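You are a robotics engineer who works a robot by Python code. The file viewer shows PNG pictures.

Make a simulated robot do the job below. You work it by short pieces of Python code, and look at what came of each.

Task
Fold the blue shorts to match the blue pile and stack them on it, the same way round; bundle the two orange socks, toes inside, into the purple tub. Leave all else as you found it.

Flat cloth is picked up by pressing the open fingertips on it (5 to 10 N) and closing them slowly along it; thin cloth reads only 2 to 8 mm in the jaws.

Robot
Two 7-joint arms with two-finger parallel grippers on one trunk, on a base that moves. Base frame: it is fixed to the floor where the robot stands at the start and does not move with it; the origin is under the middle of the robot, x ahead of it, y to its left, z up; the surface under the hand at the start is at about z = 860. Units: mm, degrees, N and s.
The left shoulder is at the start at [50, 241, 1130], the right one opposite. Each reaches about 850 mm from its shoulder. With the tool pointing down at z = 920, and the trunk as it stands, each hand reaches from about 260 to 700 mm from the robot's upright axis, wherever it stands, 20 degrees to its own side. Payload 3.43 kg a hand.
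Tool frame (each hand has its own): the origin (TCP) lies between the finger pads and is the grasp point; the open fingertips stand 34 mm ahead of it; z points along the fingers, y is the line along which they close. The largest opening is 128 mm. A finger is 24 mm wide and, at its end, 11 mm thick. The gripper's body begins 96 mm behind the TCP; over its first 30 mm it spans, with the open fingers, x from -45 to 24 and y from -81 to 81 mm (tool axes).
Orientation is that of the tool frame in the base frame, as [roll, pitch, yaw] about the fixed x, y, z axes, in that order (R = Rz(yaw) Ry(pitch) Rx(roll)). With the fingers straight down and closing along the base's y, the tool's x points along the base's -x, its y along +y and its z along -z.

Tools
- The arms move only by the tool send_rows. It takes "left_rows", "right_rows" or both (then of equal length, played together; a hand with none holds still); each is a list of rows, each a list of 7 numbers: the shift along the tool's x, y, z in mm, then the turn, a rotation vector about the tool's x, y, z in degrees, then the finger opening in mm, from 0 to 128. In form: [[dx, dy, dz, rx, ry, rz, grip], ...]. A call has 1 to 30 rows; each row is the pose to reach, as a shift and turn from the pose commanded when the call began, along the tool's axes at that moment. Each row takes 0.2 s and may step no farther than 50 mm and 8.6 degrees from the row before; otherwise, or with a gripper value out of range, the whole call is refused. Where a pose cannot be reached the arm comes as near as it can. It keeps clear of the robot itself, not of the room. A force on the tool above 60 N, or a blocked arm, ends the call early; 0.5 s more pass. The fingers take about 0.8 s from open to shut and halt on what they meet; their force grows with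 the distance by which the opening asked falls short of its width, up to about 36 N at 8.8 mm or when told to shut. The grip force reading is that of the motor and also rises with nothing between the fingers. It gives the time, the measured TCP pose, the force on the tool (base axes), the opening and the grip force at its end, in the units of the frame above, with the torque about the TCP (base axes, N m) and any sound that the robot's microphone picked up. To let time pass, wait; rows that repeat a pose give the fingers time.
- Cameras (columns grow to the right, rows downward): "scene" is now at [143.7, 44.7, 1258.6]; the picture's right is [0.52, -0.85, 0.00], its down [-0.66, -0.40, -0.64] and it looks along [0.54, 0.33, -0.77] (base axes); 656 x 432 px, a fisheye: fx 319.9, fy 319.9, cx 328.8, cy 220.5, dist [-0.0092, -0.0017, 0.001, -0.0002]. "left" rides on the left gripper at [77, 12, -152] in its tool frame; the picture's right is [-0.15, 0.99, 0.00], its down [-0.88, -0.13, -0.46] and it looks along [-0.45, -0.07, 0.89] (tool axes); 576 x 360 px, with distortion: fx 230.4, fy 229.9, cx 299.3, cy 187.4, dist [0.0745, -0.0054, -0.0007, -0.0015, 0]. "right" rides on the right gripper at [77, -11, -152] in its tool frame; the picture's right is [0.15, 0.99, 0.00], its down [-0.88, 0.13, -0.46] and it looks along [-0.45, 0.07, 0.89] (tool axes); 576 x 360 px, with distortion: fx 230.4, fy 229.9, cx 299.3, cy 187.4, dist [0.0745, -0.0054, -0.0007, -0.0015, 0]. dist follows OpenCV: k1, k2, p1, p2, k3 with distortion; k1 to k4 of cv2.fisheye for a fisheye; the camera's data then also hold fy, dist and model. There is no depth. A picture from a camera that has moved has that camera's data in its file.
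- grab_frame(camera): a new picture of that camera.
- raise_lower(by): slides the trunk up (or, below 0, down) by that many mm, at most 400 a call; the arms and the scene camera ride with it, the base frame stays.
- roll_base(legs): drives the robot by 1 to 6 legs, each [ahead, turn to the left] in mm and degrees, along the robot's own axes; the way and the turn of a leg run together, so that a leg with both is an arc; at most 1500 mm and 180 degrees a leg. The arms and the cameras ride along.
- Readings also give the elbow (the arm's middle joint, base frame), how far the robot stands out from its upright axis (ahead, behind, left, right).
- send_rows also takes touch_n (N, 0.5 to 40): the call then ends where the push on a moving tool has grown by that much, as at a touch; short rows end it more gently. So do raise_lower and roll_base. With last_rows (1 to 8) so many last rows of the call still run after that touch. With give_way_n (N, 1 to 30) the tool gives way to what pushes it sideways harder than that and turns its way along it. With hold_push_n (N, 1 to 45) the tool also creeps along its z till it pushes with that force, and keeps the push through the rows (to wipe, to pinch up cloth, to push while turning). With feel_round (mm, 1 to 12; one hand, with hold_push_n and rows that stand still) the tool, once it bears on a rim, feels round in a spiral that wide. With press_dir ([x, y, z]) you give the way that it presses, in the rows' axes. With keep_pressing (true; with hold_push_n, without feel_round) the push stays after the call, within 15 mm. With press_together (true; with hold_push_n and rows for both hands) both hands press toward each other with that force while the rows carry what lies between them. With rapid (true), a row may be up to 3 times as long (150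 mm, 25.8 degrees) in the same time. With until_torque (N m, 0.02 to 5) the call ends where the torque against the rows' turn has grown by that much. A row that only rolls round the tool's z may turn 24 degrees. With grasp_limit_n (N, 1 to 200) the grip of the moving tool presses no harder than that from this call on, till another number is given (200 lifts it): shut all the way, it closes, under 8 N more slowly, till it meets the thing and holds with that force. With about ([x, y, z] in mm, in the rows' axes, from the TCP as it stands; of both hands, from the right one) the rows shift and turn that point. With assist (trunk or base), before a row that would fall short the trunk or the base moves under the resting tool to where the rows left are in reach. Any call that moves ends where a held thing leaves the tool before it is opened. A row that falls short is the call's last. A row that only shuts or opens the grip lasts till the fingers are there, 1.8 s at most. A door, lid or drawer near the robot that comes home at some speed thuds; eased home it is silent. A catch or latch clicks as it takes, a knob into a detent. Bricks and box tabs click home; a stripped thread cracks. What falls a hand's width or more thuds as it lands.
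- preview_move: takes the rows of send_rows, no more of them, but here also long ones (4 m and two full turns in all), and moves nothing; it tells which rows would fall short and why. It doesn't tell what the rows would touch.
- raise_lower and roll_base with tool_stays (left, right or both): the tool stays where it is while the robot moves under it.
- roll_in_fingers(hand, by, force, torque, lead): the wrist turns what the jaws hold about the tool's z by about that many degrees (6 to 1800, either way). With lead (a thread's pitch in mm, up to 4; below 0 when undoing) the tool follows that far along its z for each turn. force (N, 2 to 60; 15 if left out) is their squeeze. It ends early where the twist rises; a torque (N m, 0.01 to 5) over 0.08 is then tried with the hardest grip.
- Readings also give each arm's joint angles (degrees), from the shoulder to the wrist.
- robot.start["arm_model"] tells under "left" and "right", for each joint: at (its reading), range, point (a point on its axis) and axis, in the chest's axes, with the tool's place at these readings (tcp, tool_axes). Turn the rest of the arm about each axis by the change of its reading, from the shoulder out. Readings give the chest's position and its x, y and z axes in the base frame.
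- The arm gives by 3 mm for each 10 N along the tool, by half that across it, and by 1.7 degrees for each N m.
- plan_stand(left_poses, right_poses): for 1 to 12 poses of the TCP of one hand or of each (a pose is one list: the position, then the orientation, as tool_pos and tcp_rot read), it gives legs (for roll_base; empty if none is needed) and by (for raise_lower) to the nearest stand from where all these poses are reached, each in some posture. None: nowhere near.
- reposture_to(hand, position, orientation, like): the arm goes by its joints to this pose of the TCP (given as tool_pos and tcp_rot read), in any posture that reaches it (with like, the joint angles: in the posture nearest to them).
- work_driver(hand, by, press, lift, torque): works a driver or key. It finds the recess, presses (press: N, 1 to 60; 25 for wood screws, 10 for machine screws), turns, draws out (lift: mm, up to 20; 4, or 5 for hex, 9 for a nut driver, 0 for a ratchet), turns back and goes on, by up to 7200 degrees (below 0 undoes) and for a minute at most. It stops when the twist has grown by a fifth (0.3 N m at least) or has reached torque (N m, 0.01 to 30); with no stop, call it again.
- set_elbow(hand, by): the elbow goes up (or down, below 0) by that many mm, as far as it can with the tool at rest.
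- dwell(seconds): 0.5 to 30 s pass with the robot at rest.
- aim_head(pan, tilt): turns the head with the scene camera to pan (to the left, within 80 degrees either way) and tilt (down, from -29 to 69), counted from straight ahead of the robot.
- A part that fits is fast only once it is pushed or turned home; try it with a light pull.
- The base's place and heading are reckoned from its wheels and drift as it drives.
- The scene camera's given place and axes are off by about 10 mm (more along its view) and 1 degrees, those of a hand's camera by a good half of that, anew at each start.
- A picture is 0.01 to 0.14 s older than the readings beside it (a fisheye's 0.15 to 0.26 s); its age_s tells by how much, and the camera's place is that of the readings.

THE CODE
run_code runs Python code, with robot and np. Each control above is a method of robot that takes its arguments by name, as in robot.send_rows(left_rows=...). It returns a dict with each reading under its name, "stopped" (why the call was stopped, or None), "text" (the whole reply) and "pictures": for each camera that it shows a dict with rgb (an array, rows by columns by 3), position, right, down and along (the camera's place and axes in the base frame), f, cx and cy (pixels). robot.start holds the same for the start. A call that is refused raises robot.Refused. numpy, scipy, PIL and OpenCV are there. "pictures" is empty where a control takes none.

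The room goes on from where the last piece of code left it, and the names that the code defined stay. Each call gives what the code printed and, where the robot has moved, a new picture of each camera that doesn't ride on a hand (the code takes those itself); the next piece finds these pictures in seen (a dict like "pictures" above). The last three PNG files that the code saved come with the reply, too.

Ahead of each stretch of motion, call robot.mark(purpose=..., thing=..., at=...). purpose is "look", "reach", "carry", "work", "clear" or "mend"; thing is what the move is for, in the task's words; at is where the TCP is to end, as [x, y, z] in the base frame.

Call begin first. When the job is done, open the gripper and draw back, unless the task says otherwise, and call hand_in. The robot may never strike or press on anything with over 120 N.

Request:
begin()

```text
The code runs in /workdir/runs/start0.
clock: 0.0
left_tool_pos: [365.3, 503.5, 1043.8]
left_tcp_rot: [180.0, 0.0, 180.0]
left_force: [0.0, 0.0, 0.0]
left_torque: [0.0, 0.0, 0.0]
left_opening: 128.0
left_finger_force: 0.1
left_joint angles: [0.1, 109.3, 9.7, 96.3, 110.4, -97.2, 9.2]
left_elbow: [69.0, 533.0, 1236.0]
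right_tool_pos: [372.6, 6.2, 1101.8]
right_tcp_rot: [179.9, 0.1, -180.0]
right_force: [0.0, 0.0, 0.0]
right_torque: [0.0, 0.0, 0.0]
right_opening: 128.0
right_finger_force: 0.0
right_joint angles: [122.2, 11.8, -89.3, 91.0, -58.2, 96.3, -98.8]
right_elbow: [310.0, -285.0, 1294.0]
trunk travel left (down, up): [-301.0, 100.0]
robot x, y, heading: [-1.1, 2.5, -0.1]
stands out: [420.0, 280.0, 590.0, 340.0]
chest position: [-0.0, -0.0, 1130.0]
chest axes: [[1.0, 0.0, 0.0], [0.0, 1.0, 0.0], [0.0, 0.0, 1.0]]
head pan, tilt: [31.2, 50.4]
at 0 s; pictures: scene
```

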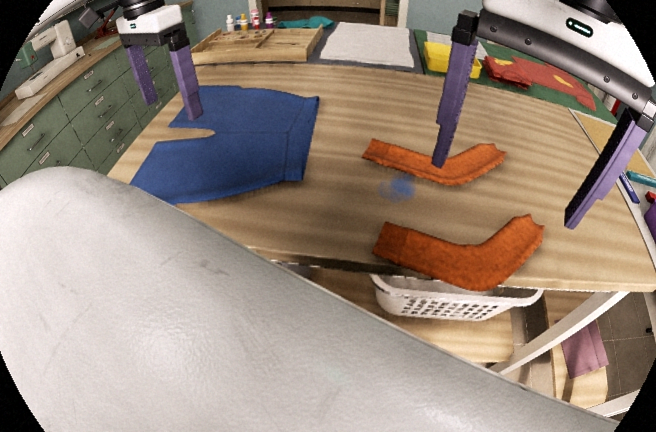

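```python
import numpy as np, cv2
from PIL import Image
print(robot.start.keys())
print(robot.start['arm_model'])
def save(p,name,s=2):
    im=Image.fromarray(p['rgb']); im=im.resize((im.width*s,im.height*s),Image.LANCZOS); im.save(name)
P={}
for c in ['scene','left','right']:
    r=robot.grab_frame(camera=c)
    p=r['pictures'][c]; P[c]=p
    print(c,{k:v for k,v in p.items() if k!='rgb'})
    save(p,c+'.png')
```

```text
dict_keys(['stopped', 'text', 'clock', 'left_tool_pos', 'left_tcp_rot', 'left_force', 'left_torque', 'left_opening', 'left_finger_force', 'left_joint angles', 'left_elbow', 'right_tool_pos', 'right_tcp_rot', 'right_force', 'right_torque', 'right_opening', 'right_finger_force', 'right_joint angles', 'right_elbow', 'trunk travel left (down, up)', 'robot x, y, heading', 'stands out', 'chest position', 'chest axes', 'head pan, tilt', 'pictures', 'arm_model'])
{'left': {'at': [0.14, 109.29, 9.7, 96.33, 110.39, -97.16, 9.22], 'range': [[-66.0, 170.0], [-23.0, 147.0], [-147.0, 147.0], [2.0, 144.0], [-164.0, 164.0], [-115.0, 115.0], [-172.0, 172.0]], 'point': [[50.0, 176.8, 0.0], [50.0, 241.2, 0.0], [49.9, 328.9, 30.7], [69.5, 532.6, 105.6], [165.6, 536.0, 124.5], [365.4, 503.4, 149.8], [365.4, 503.5, 94.8]], 'axis': [[0.0, -1.0, 0.0], [1.0, 0.0, 0.0025], [0.0008, -0.9439, -0.3303], [0.1709, 0.3256, -0.9299], [-0.9794, 0.1594, -0.1241], [-0.1606, -0.987, -0.0004], [0.0004, -0.0004, 1.0]], 'slides': [False, False, False, False, False, False, False], 'tcp': [365.3, 503.5, -86.2], 'tool_axes': [[-1.0, 0.0004, 0.0004], [0.0004, 1.0, 0.0004], [-0.0004, 0.0004, -1.0]]}, 'right': {'at': [122.22, 11.79, -89.3, 90.97, -58.24, 96.27, -98.8], 'range': [[-66.0, 170.0], [-23.0, 147.0], [-147.0, 147.0], [2.0, 144.0], [-164.0, 164.0], [-115.0, 115.0], [-172.0, 172.0]], 'point':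 [[50.0, -176.7, 0.0], [50.0, -241.1, 0.0], [127.0, -260.1, 48.5], [310.1, -284.9, 164.2], [341.3, -194.4, 185.3], [372.3, 6.0, 207.8], [372.4, 6.1, 152.8]], 'axis': [[0.0, -1.0, 0.0], [0.5332, 0.0, -0.846], [0.8282, -0.2043, 0.5219], [-0.5352, -0.012, 0.8446], [0.1522, 0.9822, 0.1104], [-0.9882, 0.1532, -0.0009], [0.001, 0.001, -1.0]], 'slides': [False, False, False, False, False, False, False], 'tcp': [372.6, 6.2, -28.2], 'tool_axes': [[-1.0, 0.0002, -0.001], [0.0002, 1.0, 0.001], [0.001, 0.001, -1.0]]}}
scene {'position': array([ 143.7,   44.7, 1258.6]), 'right': array([ 0.5187, -0.8549,  0.    ]), 'down': array([-0.659 , -0.3998, -0.6371]), 'along': array([ 0.5447,  0.3305, -0.7708]), 'f': 319.9, 'cx': 328.8, 'cy': 220.5, 'fy': 319.9, 'dist': array([-0.0092, -0.0017,  0.001 , -0.0002]), 'model': 'fisheye', 'age_s': 0.191}
left {'position': array([ 288. ,  515.5, 1196.4]), 'right': array([ 1.489e-01,  9.889e-01, -4.000e-04]), 'down': array([ 0.8801, -0.1323,  0.456 ]), 'along': array([ 0.4508, -0.0682, -0.8901]), 'f': 230.4, 'cx': 299.3, 'cy': 187.4, 'fy': 229.9, 'dist': array([ 0.0745, -0.0054, -0.0007, -0.0015,  0.    ]), 'model': 'radial', 'age_s': 0.087}
right {'position': array([ 294.8,   -5.8, 1255. ]), 'right': array([-1.441e-01,  9.896e-01, -2.000e-04]), 'down': array([0.88  , 0.1281, 0.4573]), 'along': array([ 0.4526,  0.0657, -0.8893]), 'f': 230.4, 'cx': 299.3, 'cy': 187.4, 'fy': 229.9, 'dist': array([ 0.0745, -0.0054, -0.0007, -0.0015,  0.    ]), 'model': 'radial', 'age_s': 0.07}
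at 0 s; pictures: scene.png, left.png, right.png
```

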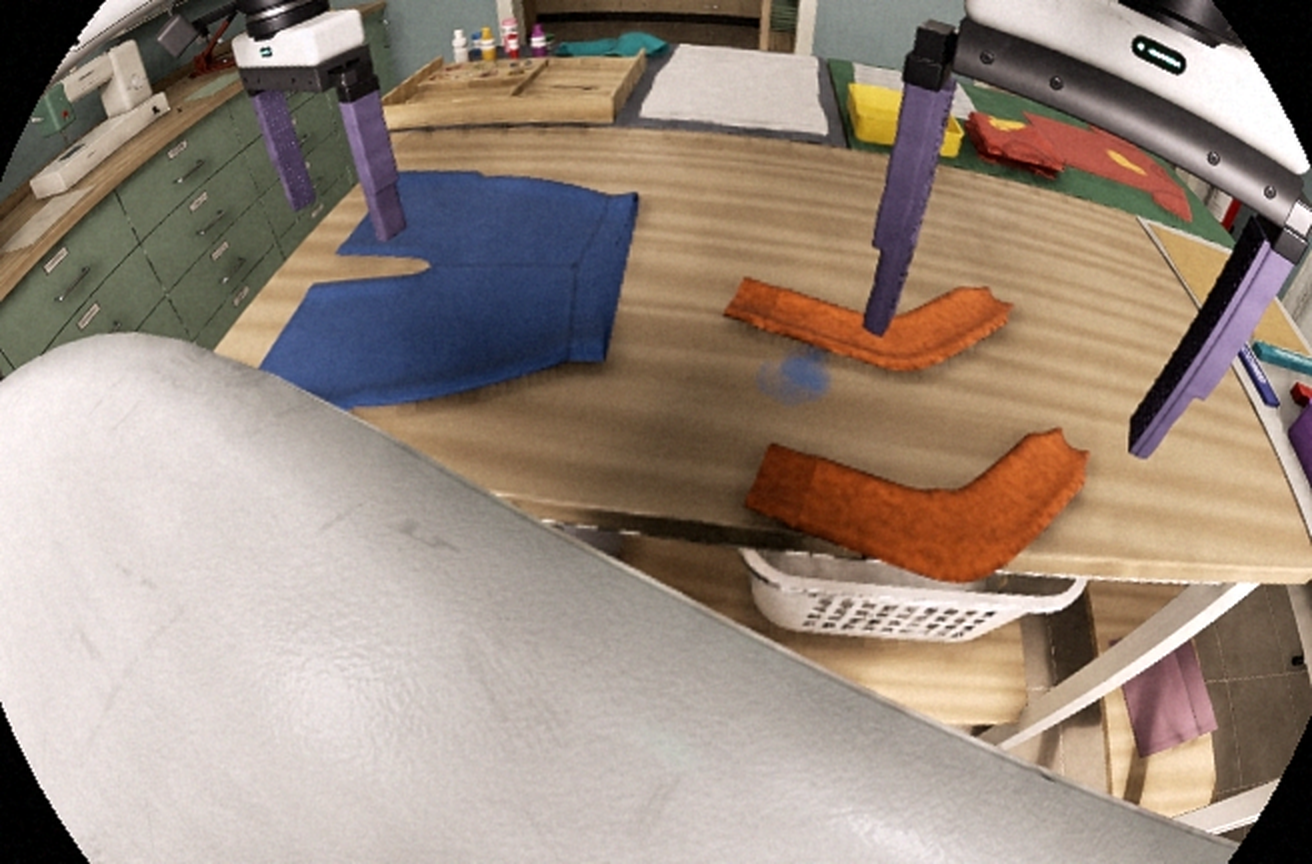

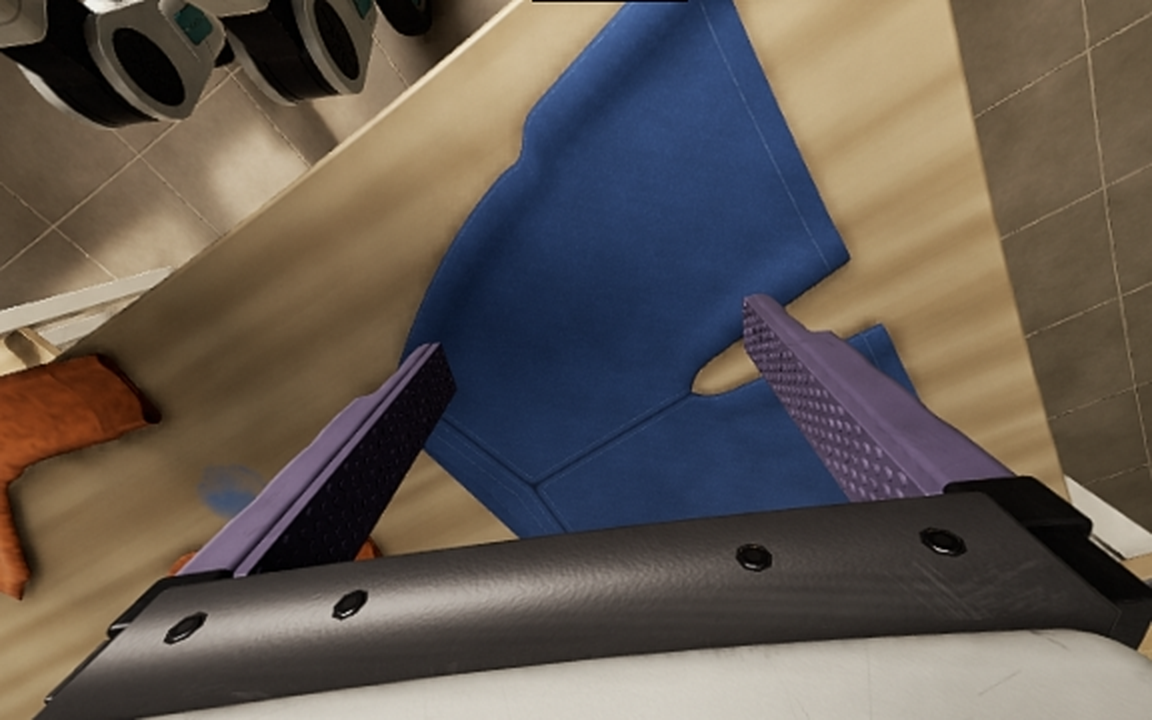

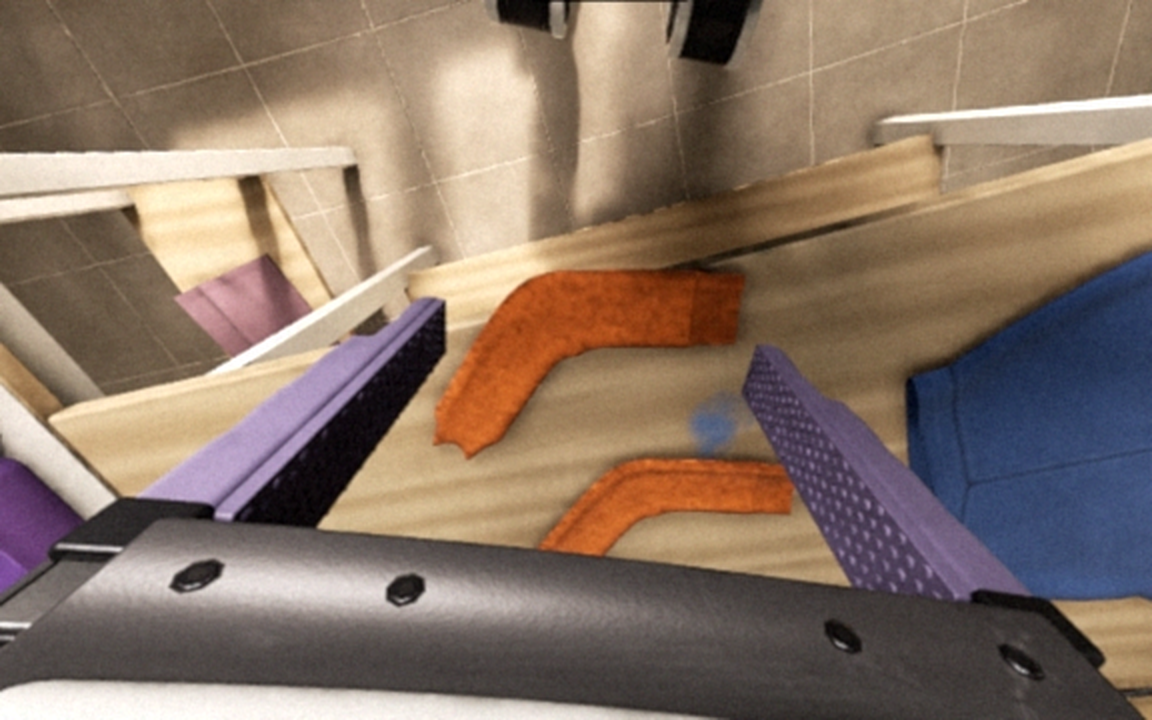

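```python
robot.mark(purpose="look",thing="blue pile and purple tub",at=[372.6,6.2,1101.8])
r=robot.aim_head(pan=-40,tilt=40)
print(r['text'])
r=robot.grab_frame(camera='scene'); P['s2']=r['pictures']['scene']; save(P['s2'],'scene.png')
```

```text
clock: 1.8
left_tool_pos: [365.3, 503.5, 1043.8]
left_tcp_rot: [180.0, 0.0, 180.0]
left_force: [0.0, 0.1, 0.1]
left_torque: [-0.02, 0.01, 0.0]
left_opening: 128.0
left_finger_force: 0.0
left_joint angles: [0.1, 109.3, 9.7, 96.3, 110.4, -97.2, 9.2]
left_elbow: [69.0, 533.0, 1236.0]
right_tool_pos: [372.6, 6.2, 1101.8]
right_tcp_rot: [179.9, 0.1, -180.0]
right_force: [0.1, 0.0, 0.0]
right_torque: [-0.01, 0.02, 0.0]
right_opening: 128.0
right_finger_force: 0.0
right_joint angles: [122.2, 11.8, -89.3, 91.0, -58.2, 96.3, -98.8]
right_elbow: [310.0, -285.0, 1294.0]
trunk travel left (down, up): [-301.0, 100.0]
robot x, y, heading: [-1.1, 2.5, -0.1]
stands out: [420.0, 280.0, 590.0, 340.0]
chest position: [-0.0, -0.0, 1130.0]
chest axes: [[1.0, 0.0, 0.0], [0.0, 1.0, 0.0], [0.0, 0.0, 1.0]]
head pan, tilt: [-40.0, 40.0]
at 2 s; pictures: scene, scene.png
```

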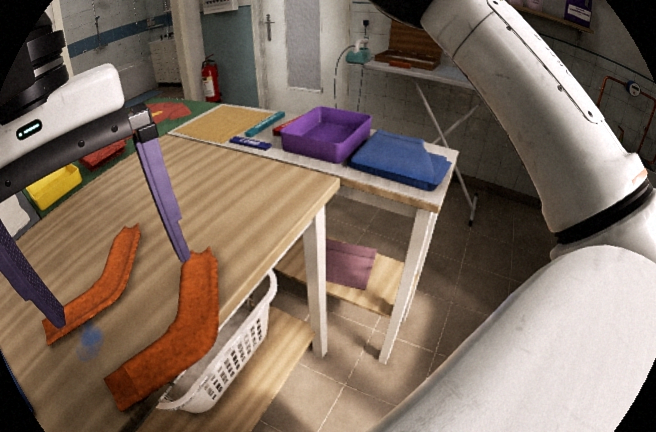

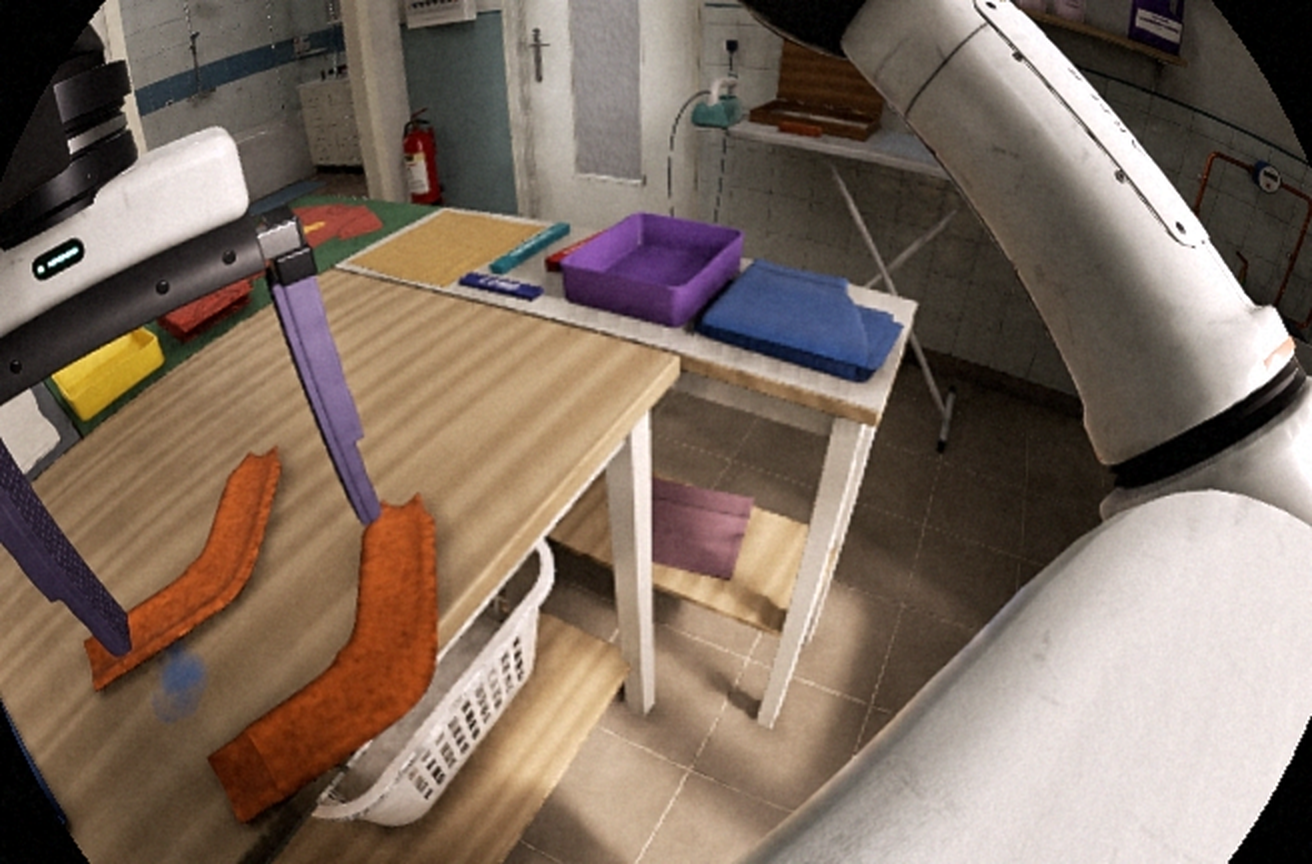

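```python
def proj(p,X):
    X=np.asarray(X,float); d=X-p['position']
    x=d@p['right']; y=d@p['down']; z=d@p['along']
    k=p['dist']
    if p['model']=='fisheye':
        r=np.hypot(x,y); th=np.arctan2(r,z)
        td=th*(1+k[0]*th**2+k[1]*th**4+k[2]*th**6+k[3]*th**8)
        s=td/np.maximum(r,1e-9)
        u=p['f']*x*s+p['cx']; v=p['fy']*y*s+p['cy']
    else:
        zz=np.where(z>1,z,np.nan)
        a=x/zz;b=y/zz;r2=a*a+b*b
        r2=np.where(r2<4,r2,np.nan)
        f=1+k[0]*r2+k[1]*r2**2+k[4]*r2**3
        u=p['f']*(a*f+2*k[2]*a*b+k[3]*(r2+2*a*a))+p['cx']
        v=p['fy']*(b*f+k[2]*(r2+2*b*b)+2*k[3]*a*b)+p['cy']
    return np.stack([u,v],-1)
def ray(p,u,v):
    K=np.array([[p['f'],0,p['cx']],[0,p['fy'],p['cy']],[0,0,1.]])
    k=p['dist']
    if p['model']=='fisheye':
        a=(u-p['cx'])/p['f']; b=(v-p['cy'])/p['fy']; td=np.hypot(a,b); th=td
        for i in range(20):
            th=td/(1+k[0]*th**2+k[1]*th**4+k[2]*th**6+k[3]*th**8)
        c=np.array([a/td*np.sin(th),b/td*np.sin(th),np.cos(th)])
    else:
        n=cv2.undistortPoints(np.array([[[u,v]]],float),K,np.array(k))[0,0]
        c=np.array([n[0],n[1],1.]); c/=np.linalg.norm(c)
    return c[0]*p['right']+c[1]*p['down']+c[2]*p['along']
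def hit(p,u,v,z=860,s=1):
    if s!=1: u=(u+.5)/s-.5; v=(v+.5)/s-.5
    d=ray(p,u,v); t=(z-p['position'][2])/d[2]; return p['position']+t*d
def tri(obs):
    A=np.zeros((3,3));b=np.zeros(3);rs=[]
    for p,u,v,s in obs:
        d=ray(p,(u+.5)/s-.5,(v+.5)/s-.5); M=np.eye(3)-np.outer(d,d); A+=M;b+=M@p['position'];rs.append((M,p['position']))
    X=np.linalg.solve(A,b); return X,[round(float(np.linalg.norm(M@(X-o))),1) for M,o in rs]
def ortho(p,x0,x1,y0,y1,z=860,res=1.0,grid=50,name=None):
    # picture: up=+x, left=+y
    xs=np.arange(x1,x0,-res); ys=np.arange(y1,y0,-res)
    X,Y=np.meshgrid(xs,ys,indexing='ij')
    uv=proj(p,np.stack([X,Y,np.full_like(X,z)],-1)); uv=np.nan_to_num(uv,nan=-10).astype(np.float32)
    im=cv2.remap(p['rgb'],uv[...,0],uv[...,1],cv2.INTER_CUBIC)
    im=np.ascontiguousarray(im)
    if grid:
        ov=im.copy()
        for x in range(int(np.ceil(x0/grid))*grid,int(x1),grid):
            r=int(round((x1-x)/res)); cv2.line(ov,(0,r),(im.shape[1],r),(255,255,255),1)
        for y in range(int(np.ceil(y0/grid))*grid,int(y1),grid):
            c=int(round((y1-y)/res)); cv2.line(ov,(c,0),(c,im.shape[0]),(255,255,255),1)
        im=cv2.addWeighted(ov,.25,im,.75,0)
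        for x in range(int(np.ceil(x0/grid))*grid,int(x1),grid):
            r=int(round((x1-x)/res)); cv2.putText(im,str(x),(2,r-2),0,.4,(255,255,0),1)
        for y in range(int(np.ceil(y0/grid))*grid,int(y1),grid):
            c=int(round((y1-y)/res)); cv2.putText(im,str(y),(c+2,12),0,.4,(0,255,255),1)
    if name: Image.fromarray(im).save(name)
    return im
def crop(p,u0,v0,u1,v1,s,name,gain=1):
    a=np.clip(p['rgb'][v0:v1,u0:u1].astype(float)*gain,0,255).astype(np.uint8)
    im=Image.fromarray(a); im.resize((im.width*s,im.height*s),Image.BICUBIC).save(name)
crop(P['s2'],320,110,480,210,8,'a.png',1.5)
ortho(P['scene'],100,1000,-300,1000,name='b.png')
ortho(P['s2'],100,1100,-900,300,name='c.png')
print(P['s2']['position'])
```

```text
[ 143.9  -62.1 1275.2]
at 2 s; pictures: a.png, b.png, c.png
```

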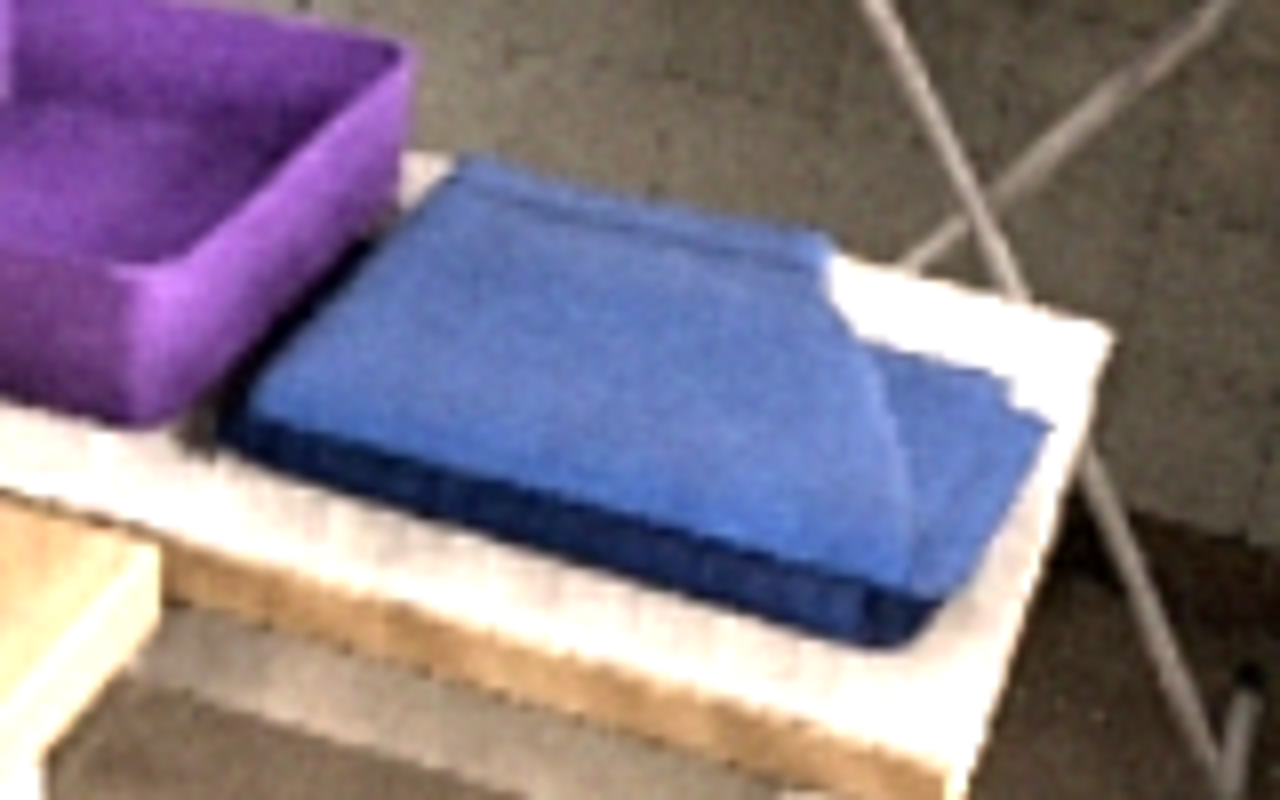

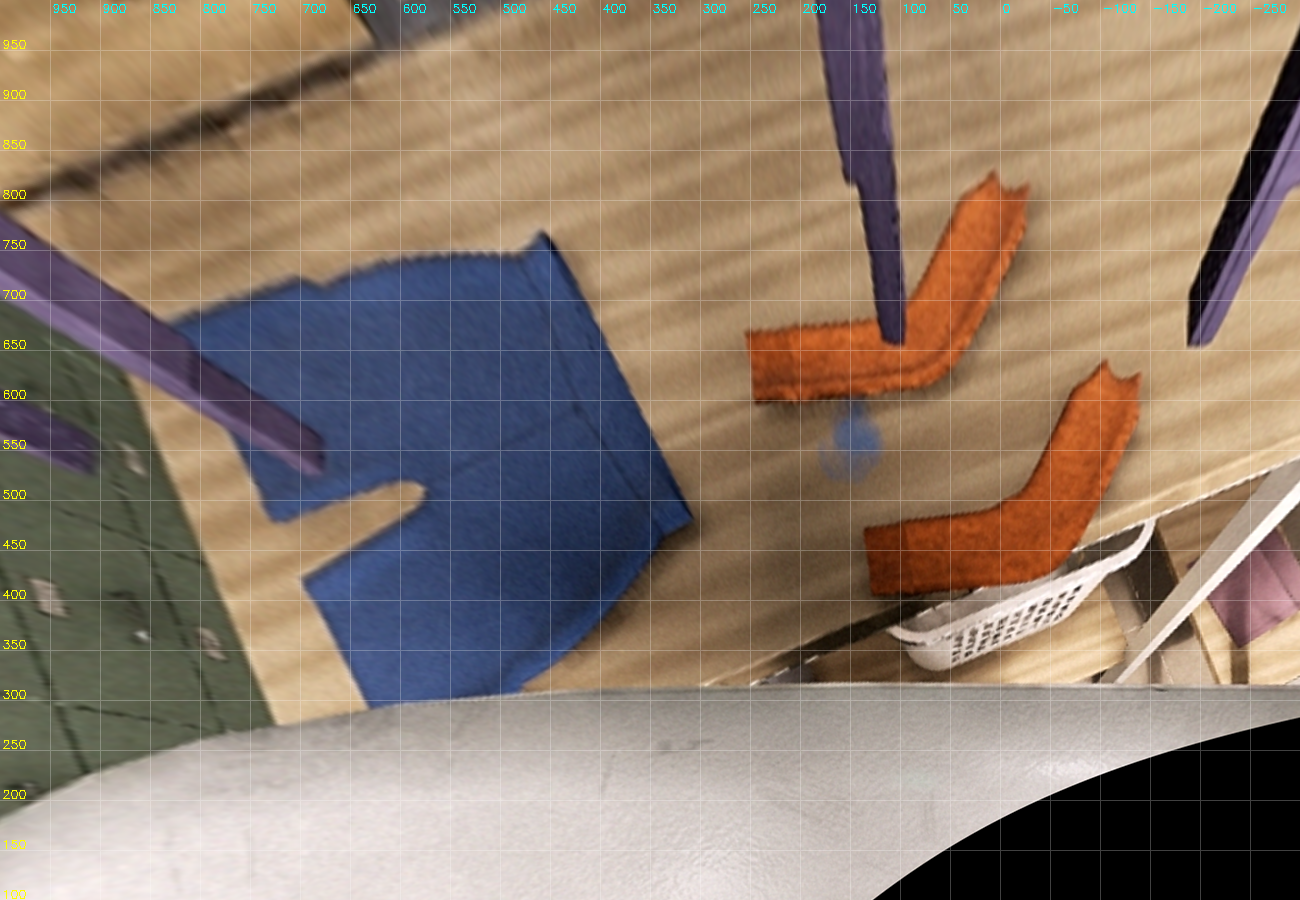

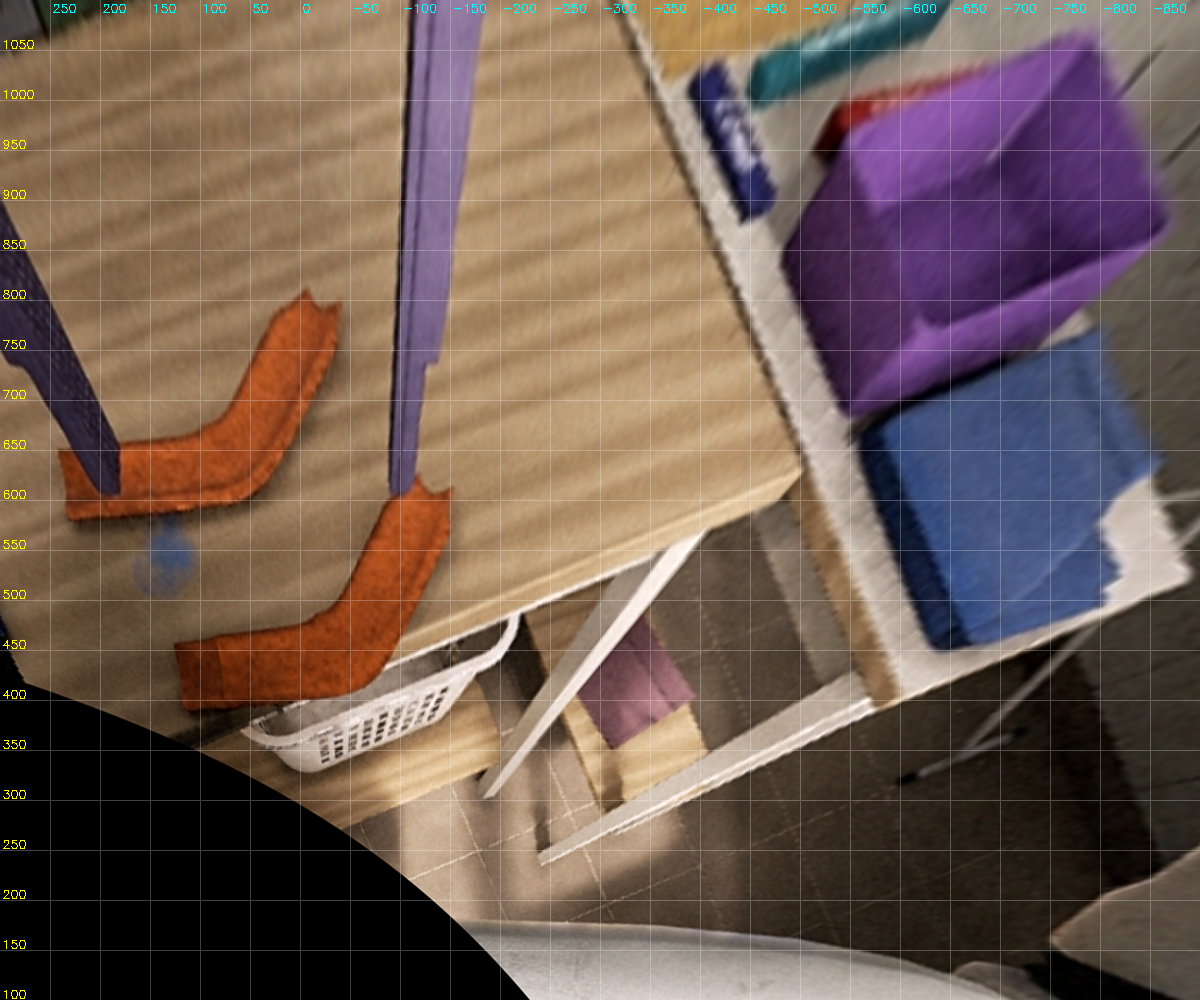

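```python
ortho(P['left'],100,800,100,900,res=.8,name='a.png')
ortho(P['right'],250,850,-300,700,res=.8,name='b.png')
# table height by triangulation
print('crotch',tri([(P['scene'],430,266,2),(P['left'],692,389,2)]))
print('hem in near',tri([(P['scene'],313,285,2),(P['left'],849,259,2)]))
print('hem in far',tri([(P['scene'],337,253,2),(P['left'],882,324,2)]))
print('waist seam',tri([(P['scene'],577,265,2),(P['left'],535,487,2),(P['right'],968,486,2)]))
print('cuff',tri([(P['scene'],772,444,2),(P['left'],160,420,2),(P['right'],738,344,2),(P['s2'],208,759,2)]))
print('toe',tri([(P['scene'],1060,428,2),(P['right'],468,459,2)]))
crop(P['right'],200,120,410,285,6,'c.png',1.2)
```

```text
crotch (array([491.12217992, 561.03154401, 867.70296394]), [11.6, 11.6])
hem in near (array([397.38433602, 669.33050738, 876.33720637]), [9.8, 9.8])
hem in far (array([453.47870068, 698.81952315, 873.84795797]), [12.3, 12.3])
waist seam (array([566.62164601, 411.9339521 , 870.09118841]), [12.0, 8.0, 4.7])
cuff (array([448.36464875, 133.07945326, 869.03229254]), [12.1, 7.1, 11.6, 10.5])
toe (array([568.79927339, -84.71538956, 916.55823182]), [0.9, 0.9])
at 2 s; pictures: a.png, b.png, c.png
```

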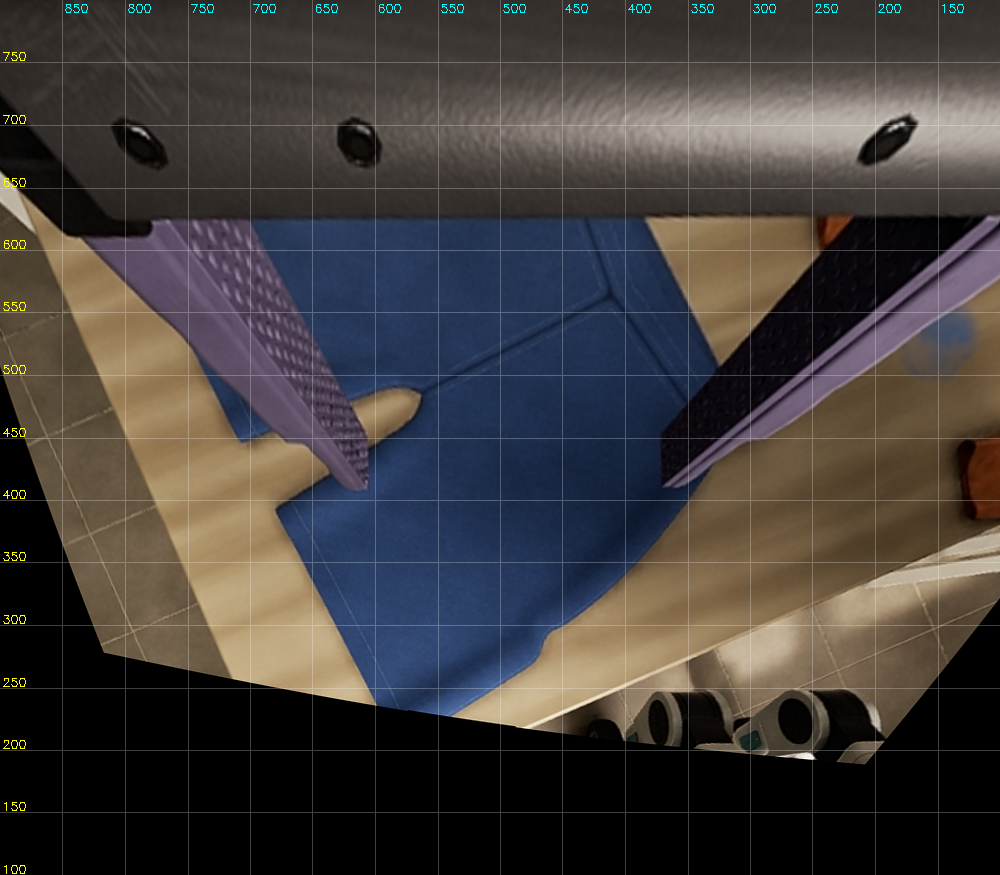

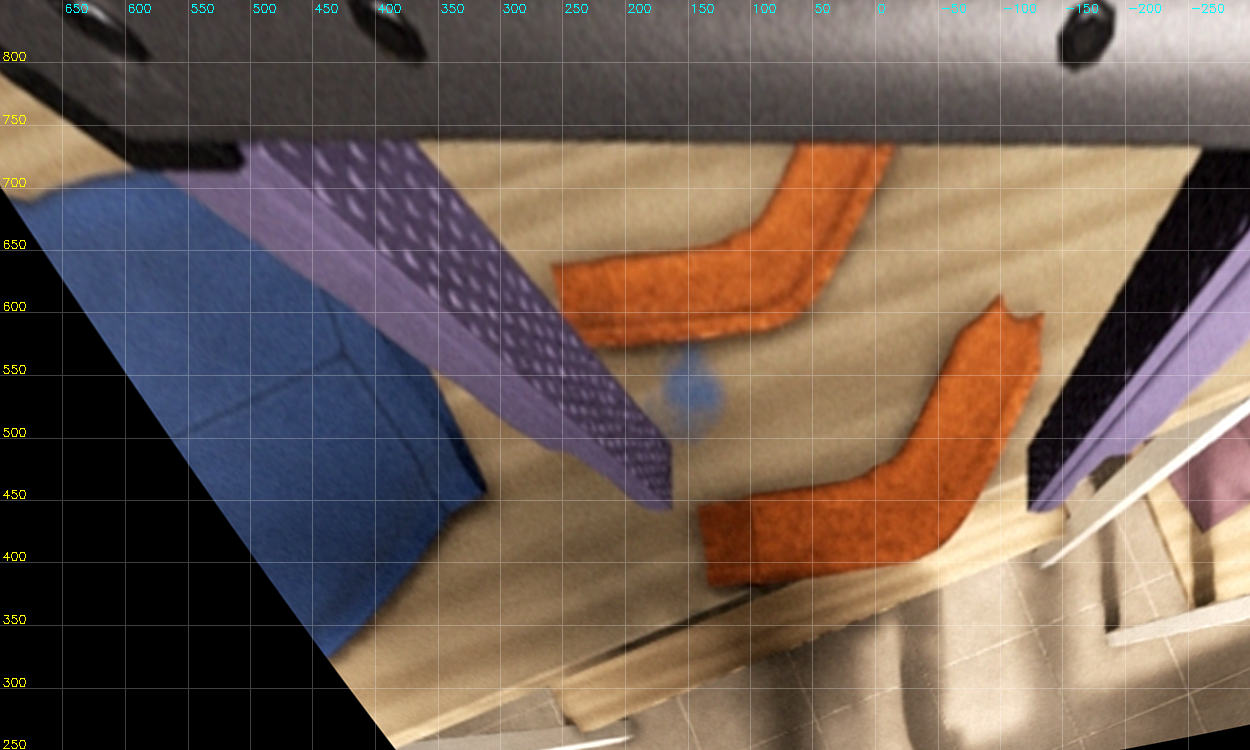

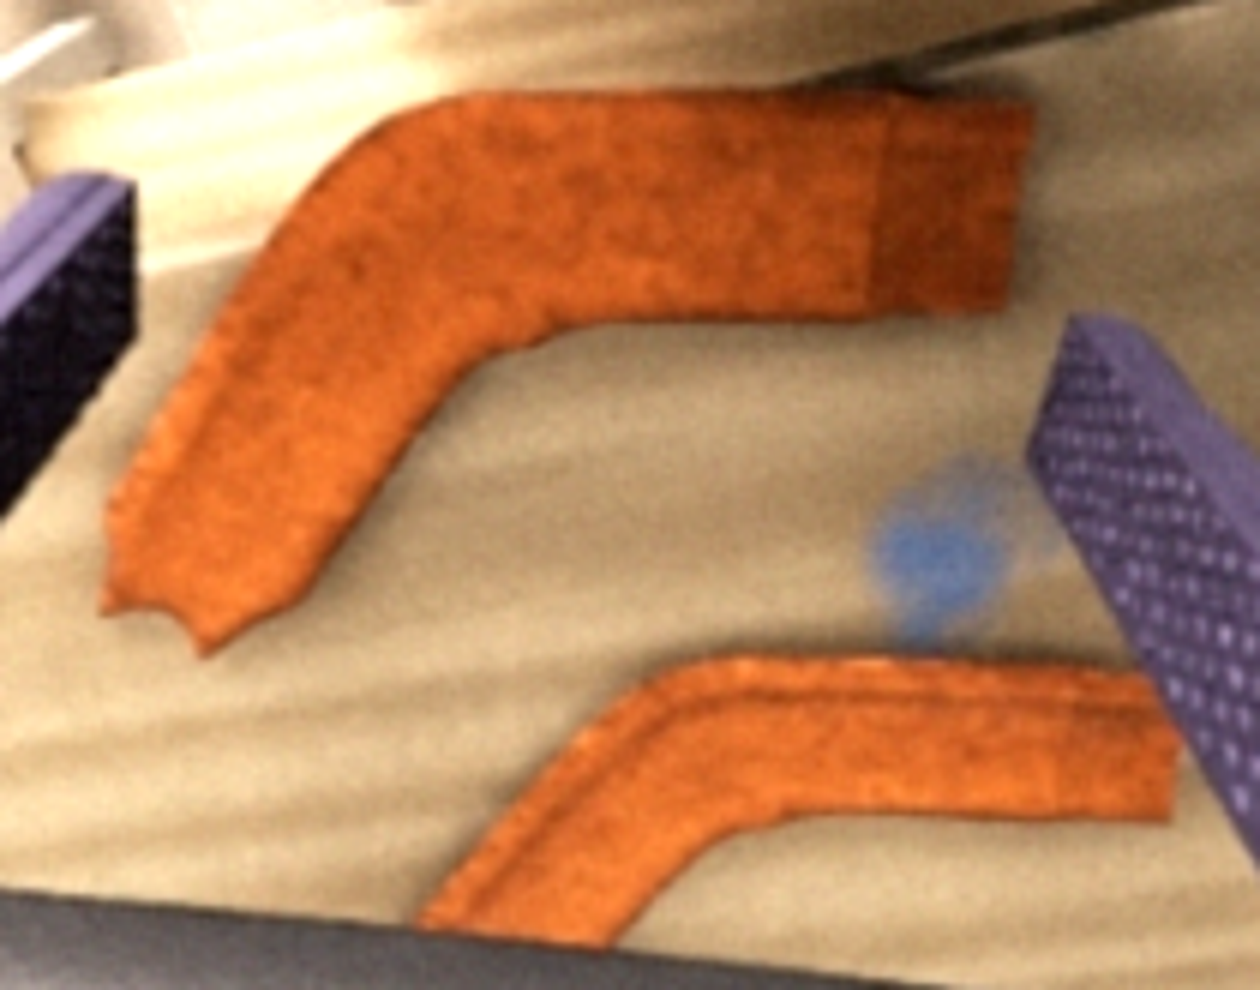

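```python
def grab(c,n=1):
    ps=[robot.grab_frame(camera=c)['pictures'][c] for i in range(n)]
    p=dict(ps[-1]); p['rgb']=np.mean([q['rgb'].astype(float) for q in ps],0).round().astype(np.uint8); return p
P['s2']=grab('scene',12); P['left']=grab('left',4); P['right']=grab('right',6)
p=P['s2']
a=p['rgb'][120:200,340:465].astype(np.float32)
a=cv2.resize(a,None,fx=10,fy=10,interpolation=cv2.INTER_LANCZOS4)
b=cv2.GaussianBlur(a,(0,0),14); a=np.clip((a+1.2*(a-b))*1.6,0,255).astype(np.uint8)
Image.fromarray(a).save('a.png')
ortho(p,380,830,-920,-470,z=890,res=.45,name='b.png')
print(robot.grab_frame(camera='scene')['clock'])
```

```text
Traceback (most recent call last):
  File "code5", line 12, in <module>
    print(robot.grab_frame(camera='scene')['clock'])
          ~~~~~~~~~~~~~~~~~~~~~~~~~~~~~~~~^^^^^^^^^
KeyError: 'clock'
at 2 s; pictures: a.png, b.png
```

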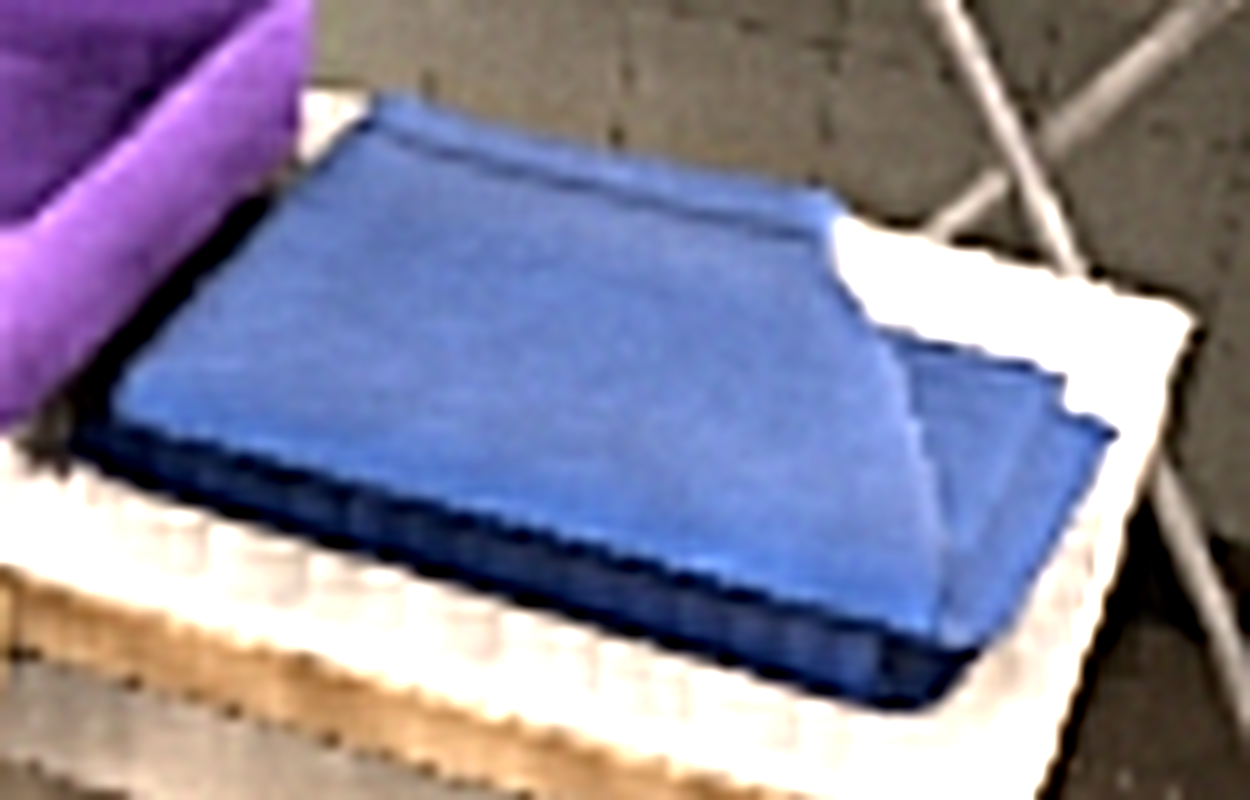

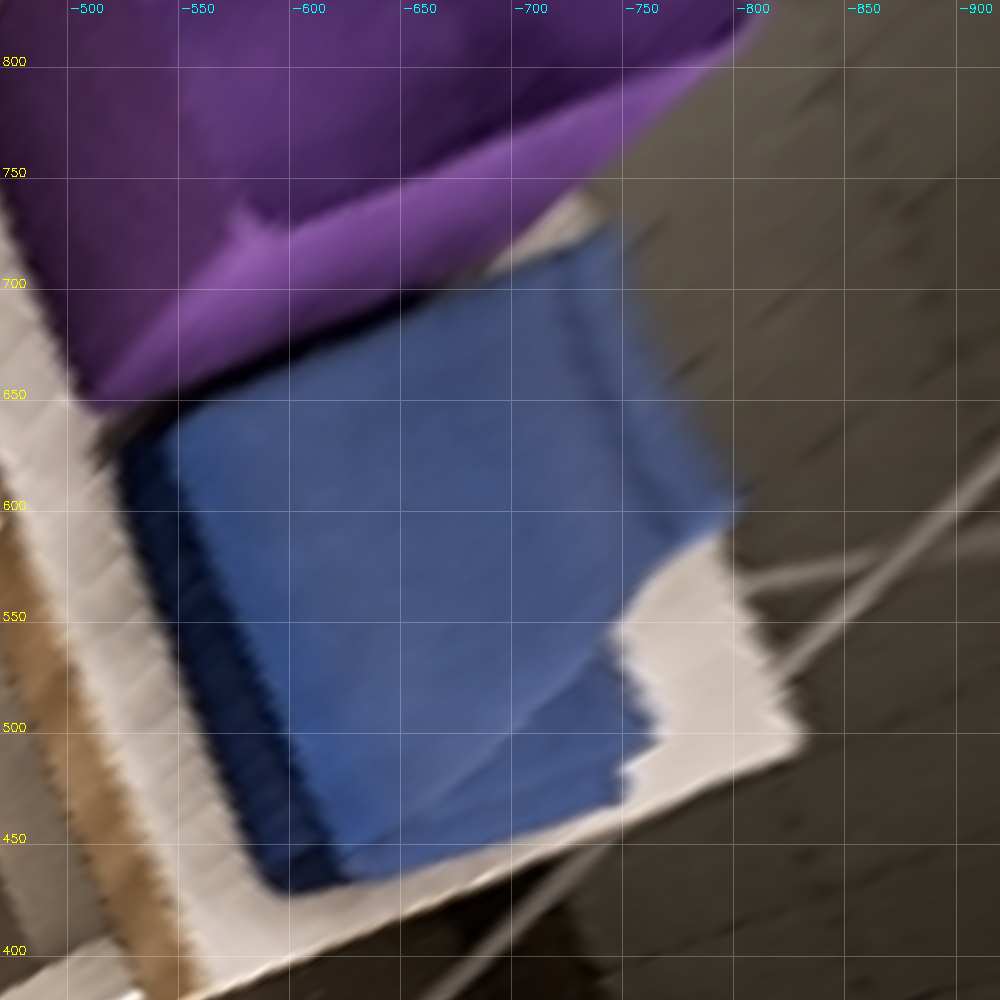

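```python
for z in (0,80,160):
    print(z,[hit(P['left'],u,v,z,2).round() for u,v in [(110,127),(190,112),(290,105),(350,92),(410,35)]],[hit(P['right'],u,v,z,2).round() for u,v in [(555,36),(725,64),(675,55)]])
# shelf / legs
print('leg foot R',hit(P['s2'],640,714,0,2),hit(P['right'],428,250,0,2))
print('leg foot L',hit(P['right'],875,135,0,2))
print('side leg foot',hit(P['s2'],765,727,0,2),hit(P['right'],352,157,0,2))
print('shelf corner',tri([(P['s2'],628,668,2),(P['right'],410,272,2)]))
print('table corner',tri([(P['s2'],679,358,2),(P['right'],50,416,2)]))
crop(P['left'],0,0,288,180,4,'a.png',1.6)
crop(P['right'],144,0,576,180,3,'b.png',1.2)
```

```text
0 [array([ 147., -522.,    0.]), array([ 137., -346.,    0.]), array([ 147., -136.,    0.]), array([139.,  -2.,   0.]), array([ 62., 159.,   0.])] [array([ 130., -126.,    0.]), array([125., 252.,   0.]), array([124., 139.,   0.])]
80 [array([ 156., -453.,   80.]), array([ 147., -289.,   80.]), array([156., -93.,  80.]), array([149.,  33.,  80.]), array([ 78., 183.,  80.])] [array([ 140., -118.,   80.]), array([136., 235.,  80.]), array([135., 129.,  80.])]
160 [array([ 166., -383.,  160.]), array([ 157., -231.,  160.]), array([166., -49., 160.]), array([159.,  68., 160.]), array([ 93., 207., 160.])] [array([ 151., -110.,  160.]), array([147., 219., 160.]), array([146., 120., 160.])]
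leg foot R [ 634.80660374 -423.58373732    0.        ] [ 628.85913548 -414.93733638    0.        ]
leg foot L [213.8880721  635.33554811   0.        ]
side leg foot [ 434.11582628 -603.63865001    0.        ] [ 436.62548596 -581.95255266    0.        ]
shelf corner (array([ 617.00796946, -381.27071159,  258.55604301]), [11.2, 11.2])
table corner (array([ 627.15862541, -498.16250369,  850.04647895]), [8.5, 8.5])
at 2 s; pictures: a.png, b.png
```

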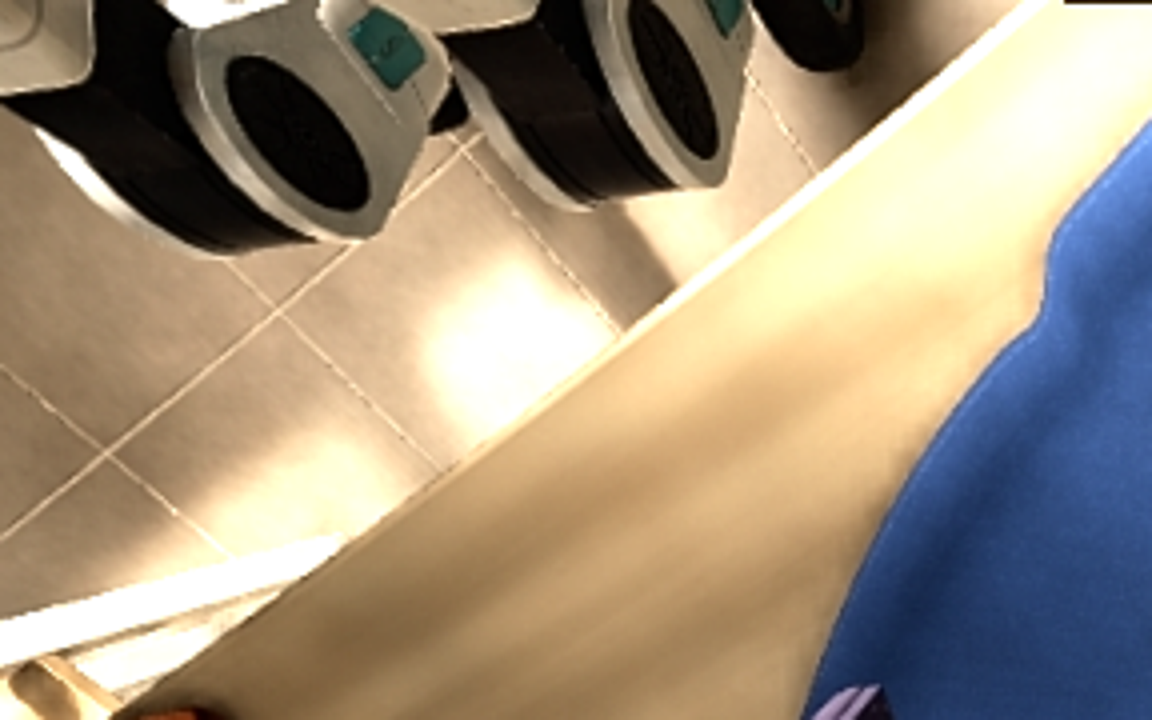

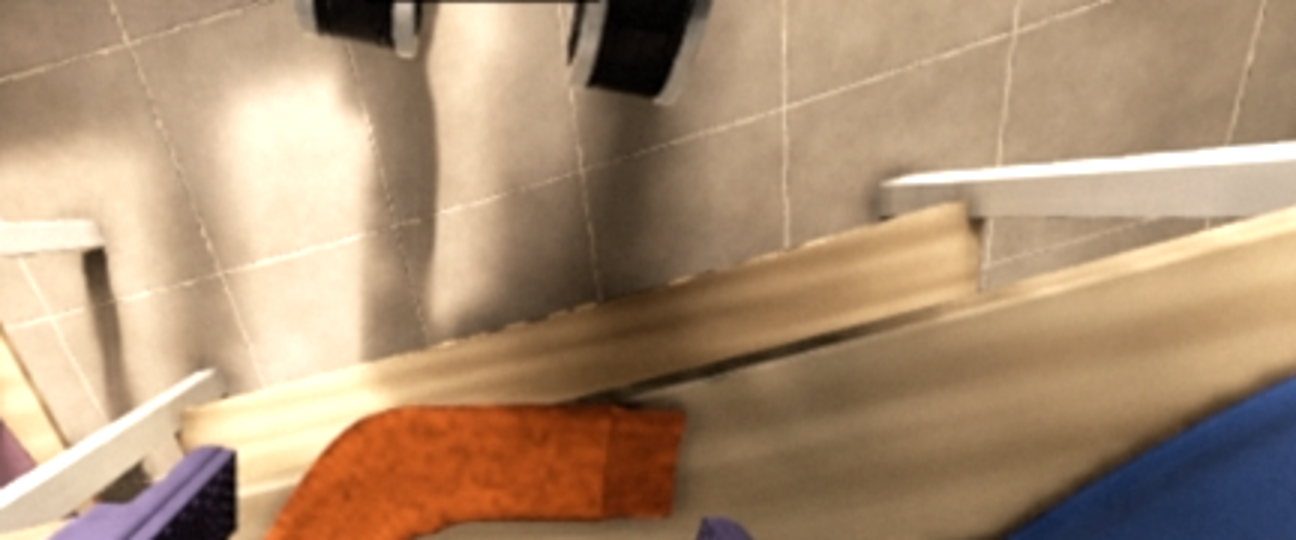

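```python
from scipy.spatial.transform import Rotation as Rot
def Rrpy(r): return Rot.from_euler('xyz',r,degrees=True).as_matrix()
S0=robot.start
def tips(pos,rpy,op=128):
    R=Rrpy(rpy); out={}
    for sy in (1,-1):
        for sx in (1,-1):
            for io,o in (('i',0),('o',11)):
                out[(sy,sx,io)]=np.array(pos)+R@np.array([12*sx,sy*(op/2+o),34])
    return out
def tile(p,c,half=25,s=8,pts=(),gain=1.3):
    u0,v0=int(c[0])-half,int(c[1])-half
    a=np.clip(p['rgb'][v0:v0+2*half,u0:u0+2*half]*float(gain),0,255).astype(np.uint8)
    a=cv2.resize(a,None,fx=s,fy=s,interpolation=cv2.INTER_CUBIC)
    for q in pts:
        cv2.circle(a,(int(round((q[0]-u0+.5)*s)),int(round((q[1]-v0+.5)*s))),3,(0,255,0),-1)
    cv2.putText(a,f'{u0},{v0}',(3,14),0,.5,(255,255,0),1)
    return a
def fingertiles(p,hand):
    T=tips(S0[hand+'_tool_pos'],S0[hand+'_tcp_rot']); o=[]
    for sy in (1,-1):
        pts=np.array([proj(p,v) for k,v in T.items() if k[0]==sy]); print(hand,sy,[(k[1:],proj(p,v).round(1).tolist()) for k,v in T.items() if k[0]==sy])
        o.append(tile(p,pts.mean(0),pts=pts,gain=1.6))
    return np.hstack(o)
Image.fromarray(np.vstack([fingertiles(P['left'],'left'),fingertiles(P['right'],'right')])).save('a.png')
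Image.fromarray(np.vstack([fingertiles(P['scene'],'left'),fingertiles(P['scene'],'right'),fingertiles(P['s2'],'right')])).save('b.png')
```

```text
left 1 [((1, 'i'), [373.4, 145.8]), ((1, 'o'), [387.2, 143.7]), ((-1, 'i'), [373.4, 172.2]), ((-1, 'o'), [386.4, 170.4])]
left -1 [((1, 'i'), [223.5, 167.1]), ((1, 'o'), [210.9, 168.8]), ((-1, 'i'), [231.5, 191.3]), ((-1, 'o'), [219.6, 192.9])]
right 1 [((1, 'i'), [375.2, 166.8]), ((1, 'o'), [387.7, 168.5]), ((-1, 'i'), [367.4, 191.0]), ((-1, 'o'), [379.2, 192.5])]
right -1 [((1, 'i'), [225.8, 146.0]), ((1, 'o'), [212.1, 144.0]), ((-1, 'i'), [225.9, 172.4]), ((-1, 'o'), [212.9, 170.6])]
left 1 [((1, 'i'), [139.6, 115.0]), ((1, 'o'), [136.9, 113.9]), ((-1, 'i'), [149.7, 108.1]), ((-1, 'o'), [146.9, 107.2])]
left -1 [((1, 'i'), [178.7, 130.3]), ((1, 'o'), [182.8, 132.0]), ((-1, 'i'), [190.1, 122.2]), ((-1, 'o'), [194.3, 123.7])]
right 1 [((1, 'i'), [430.7, 184.9]), ((1, 'o'), [419.5, 180.2]), ((-1, 'i'), [438.2, 170.1]), ((-1, 'o'), [427.6, 165.7])]
right -1 [((1, 'i'), [555.4, 242.7]), ((1, 'o'), [564.8, 247.6]), ((-1, 'i'), [556.5, 224.5]), ((-1, 'o'), [565.6, 229.2])]
right 1 [((1, 'i'), [58.4, 340.3]), ((1, 'o'), [50.2, 344.8]), ((-1, 'i'), [56.1, 321.4]), ((-1, 'o'), [48.1, 325.9])]
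right -1 [((1, 'i'), [169.7, 280.6]), ((1, 'o'), [180.0, 275.2]), ((-1, 'i'), [162.1, 264.8]), ((-1, 'o'), [171.9, 259.8])]
at 2 s; pictures: a.png, b.png
```

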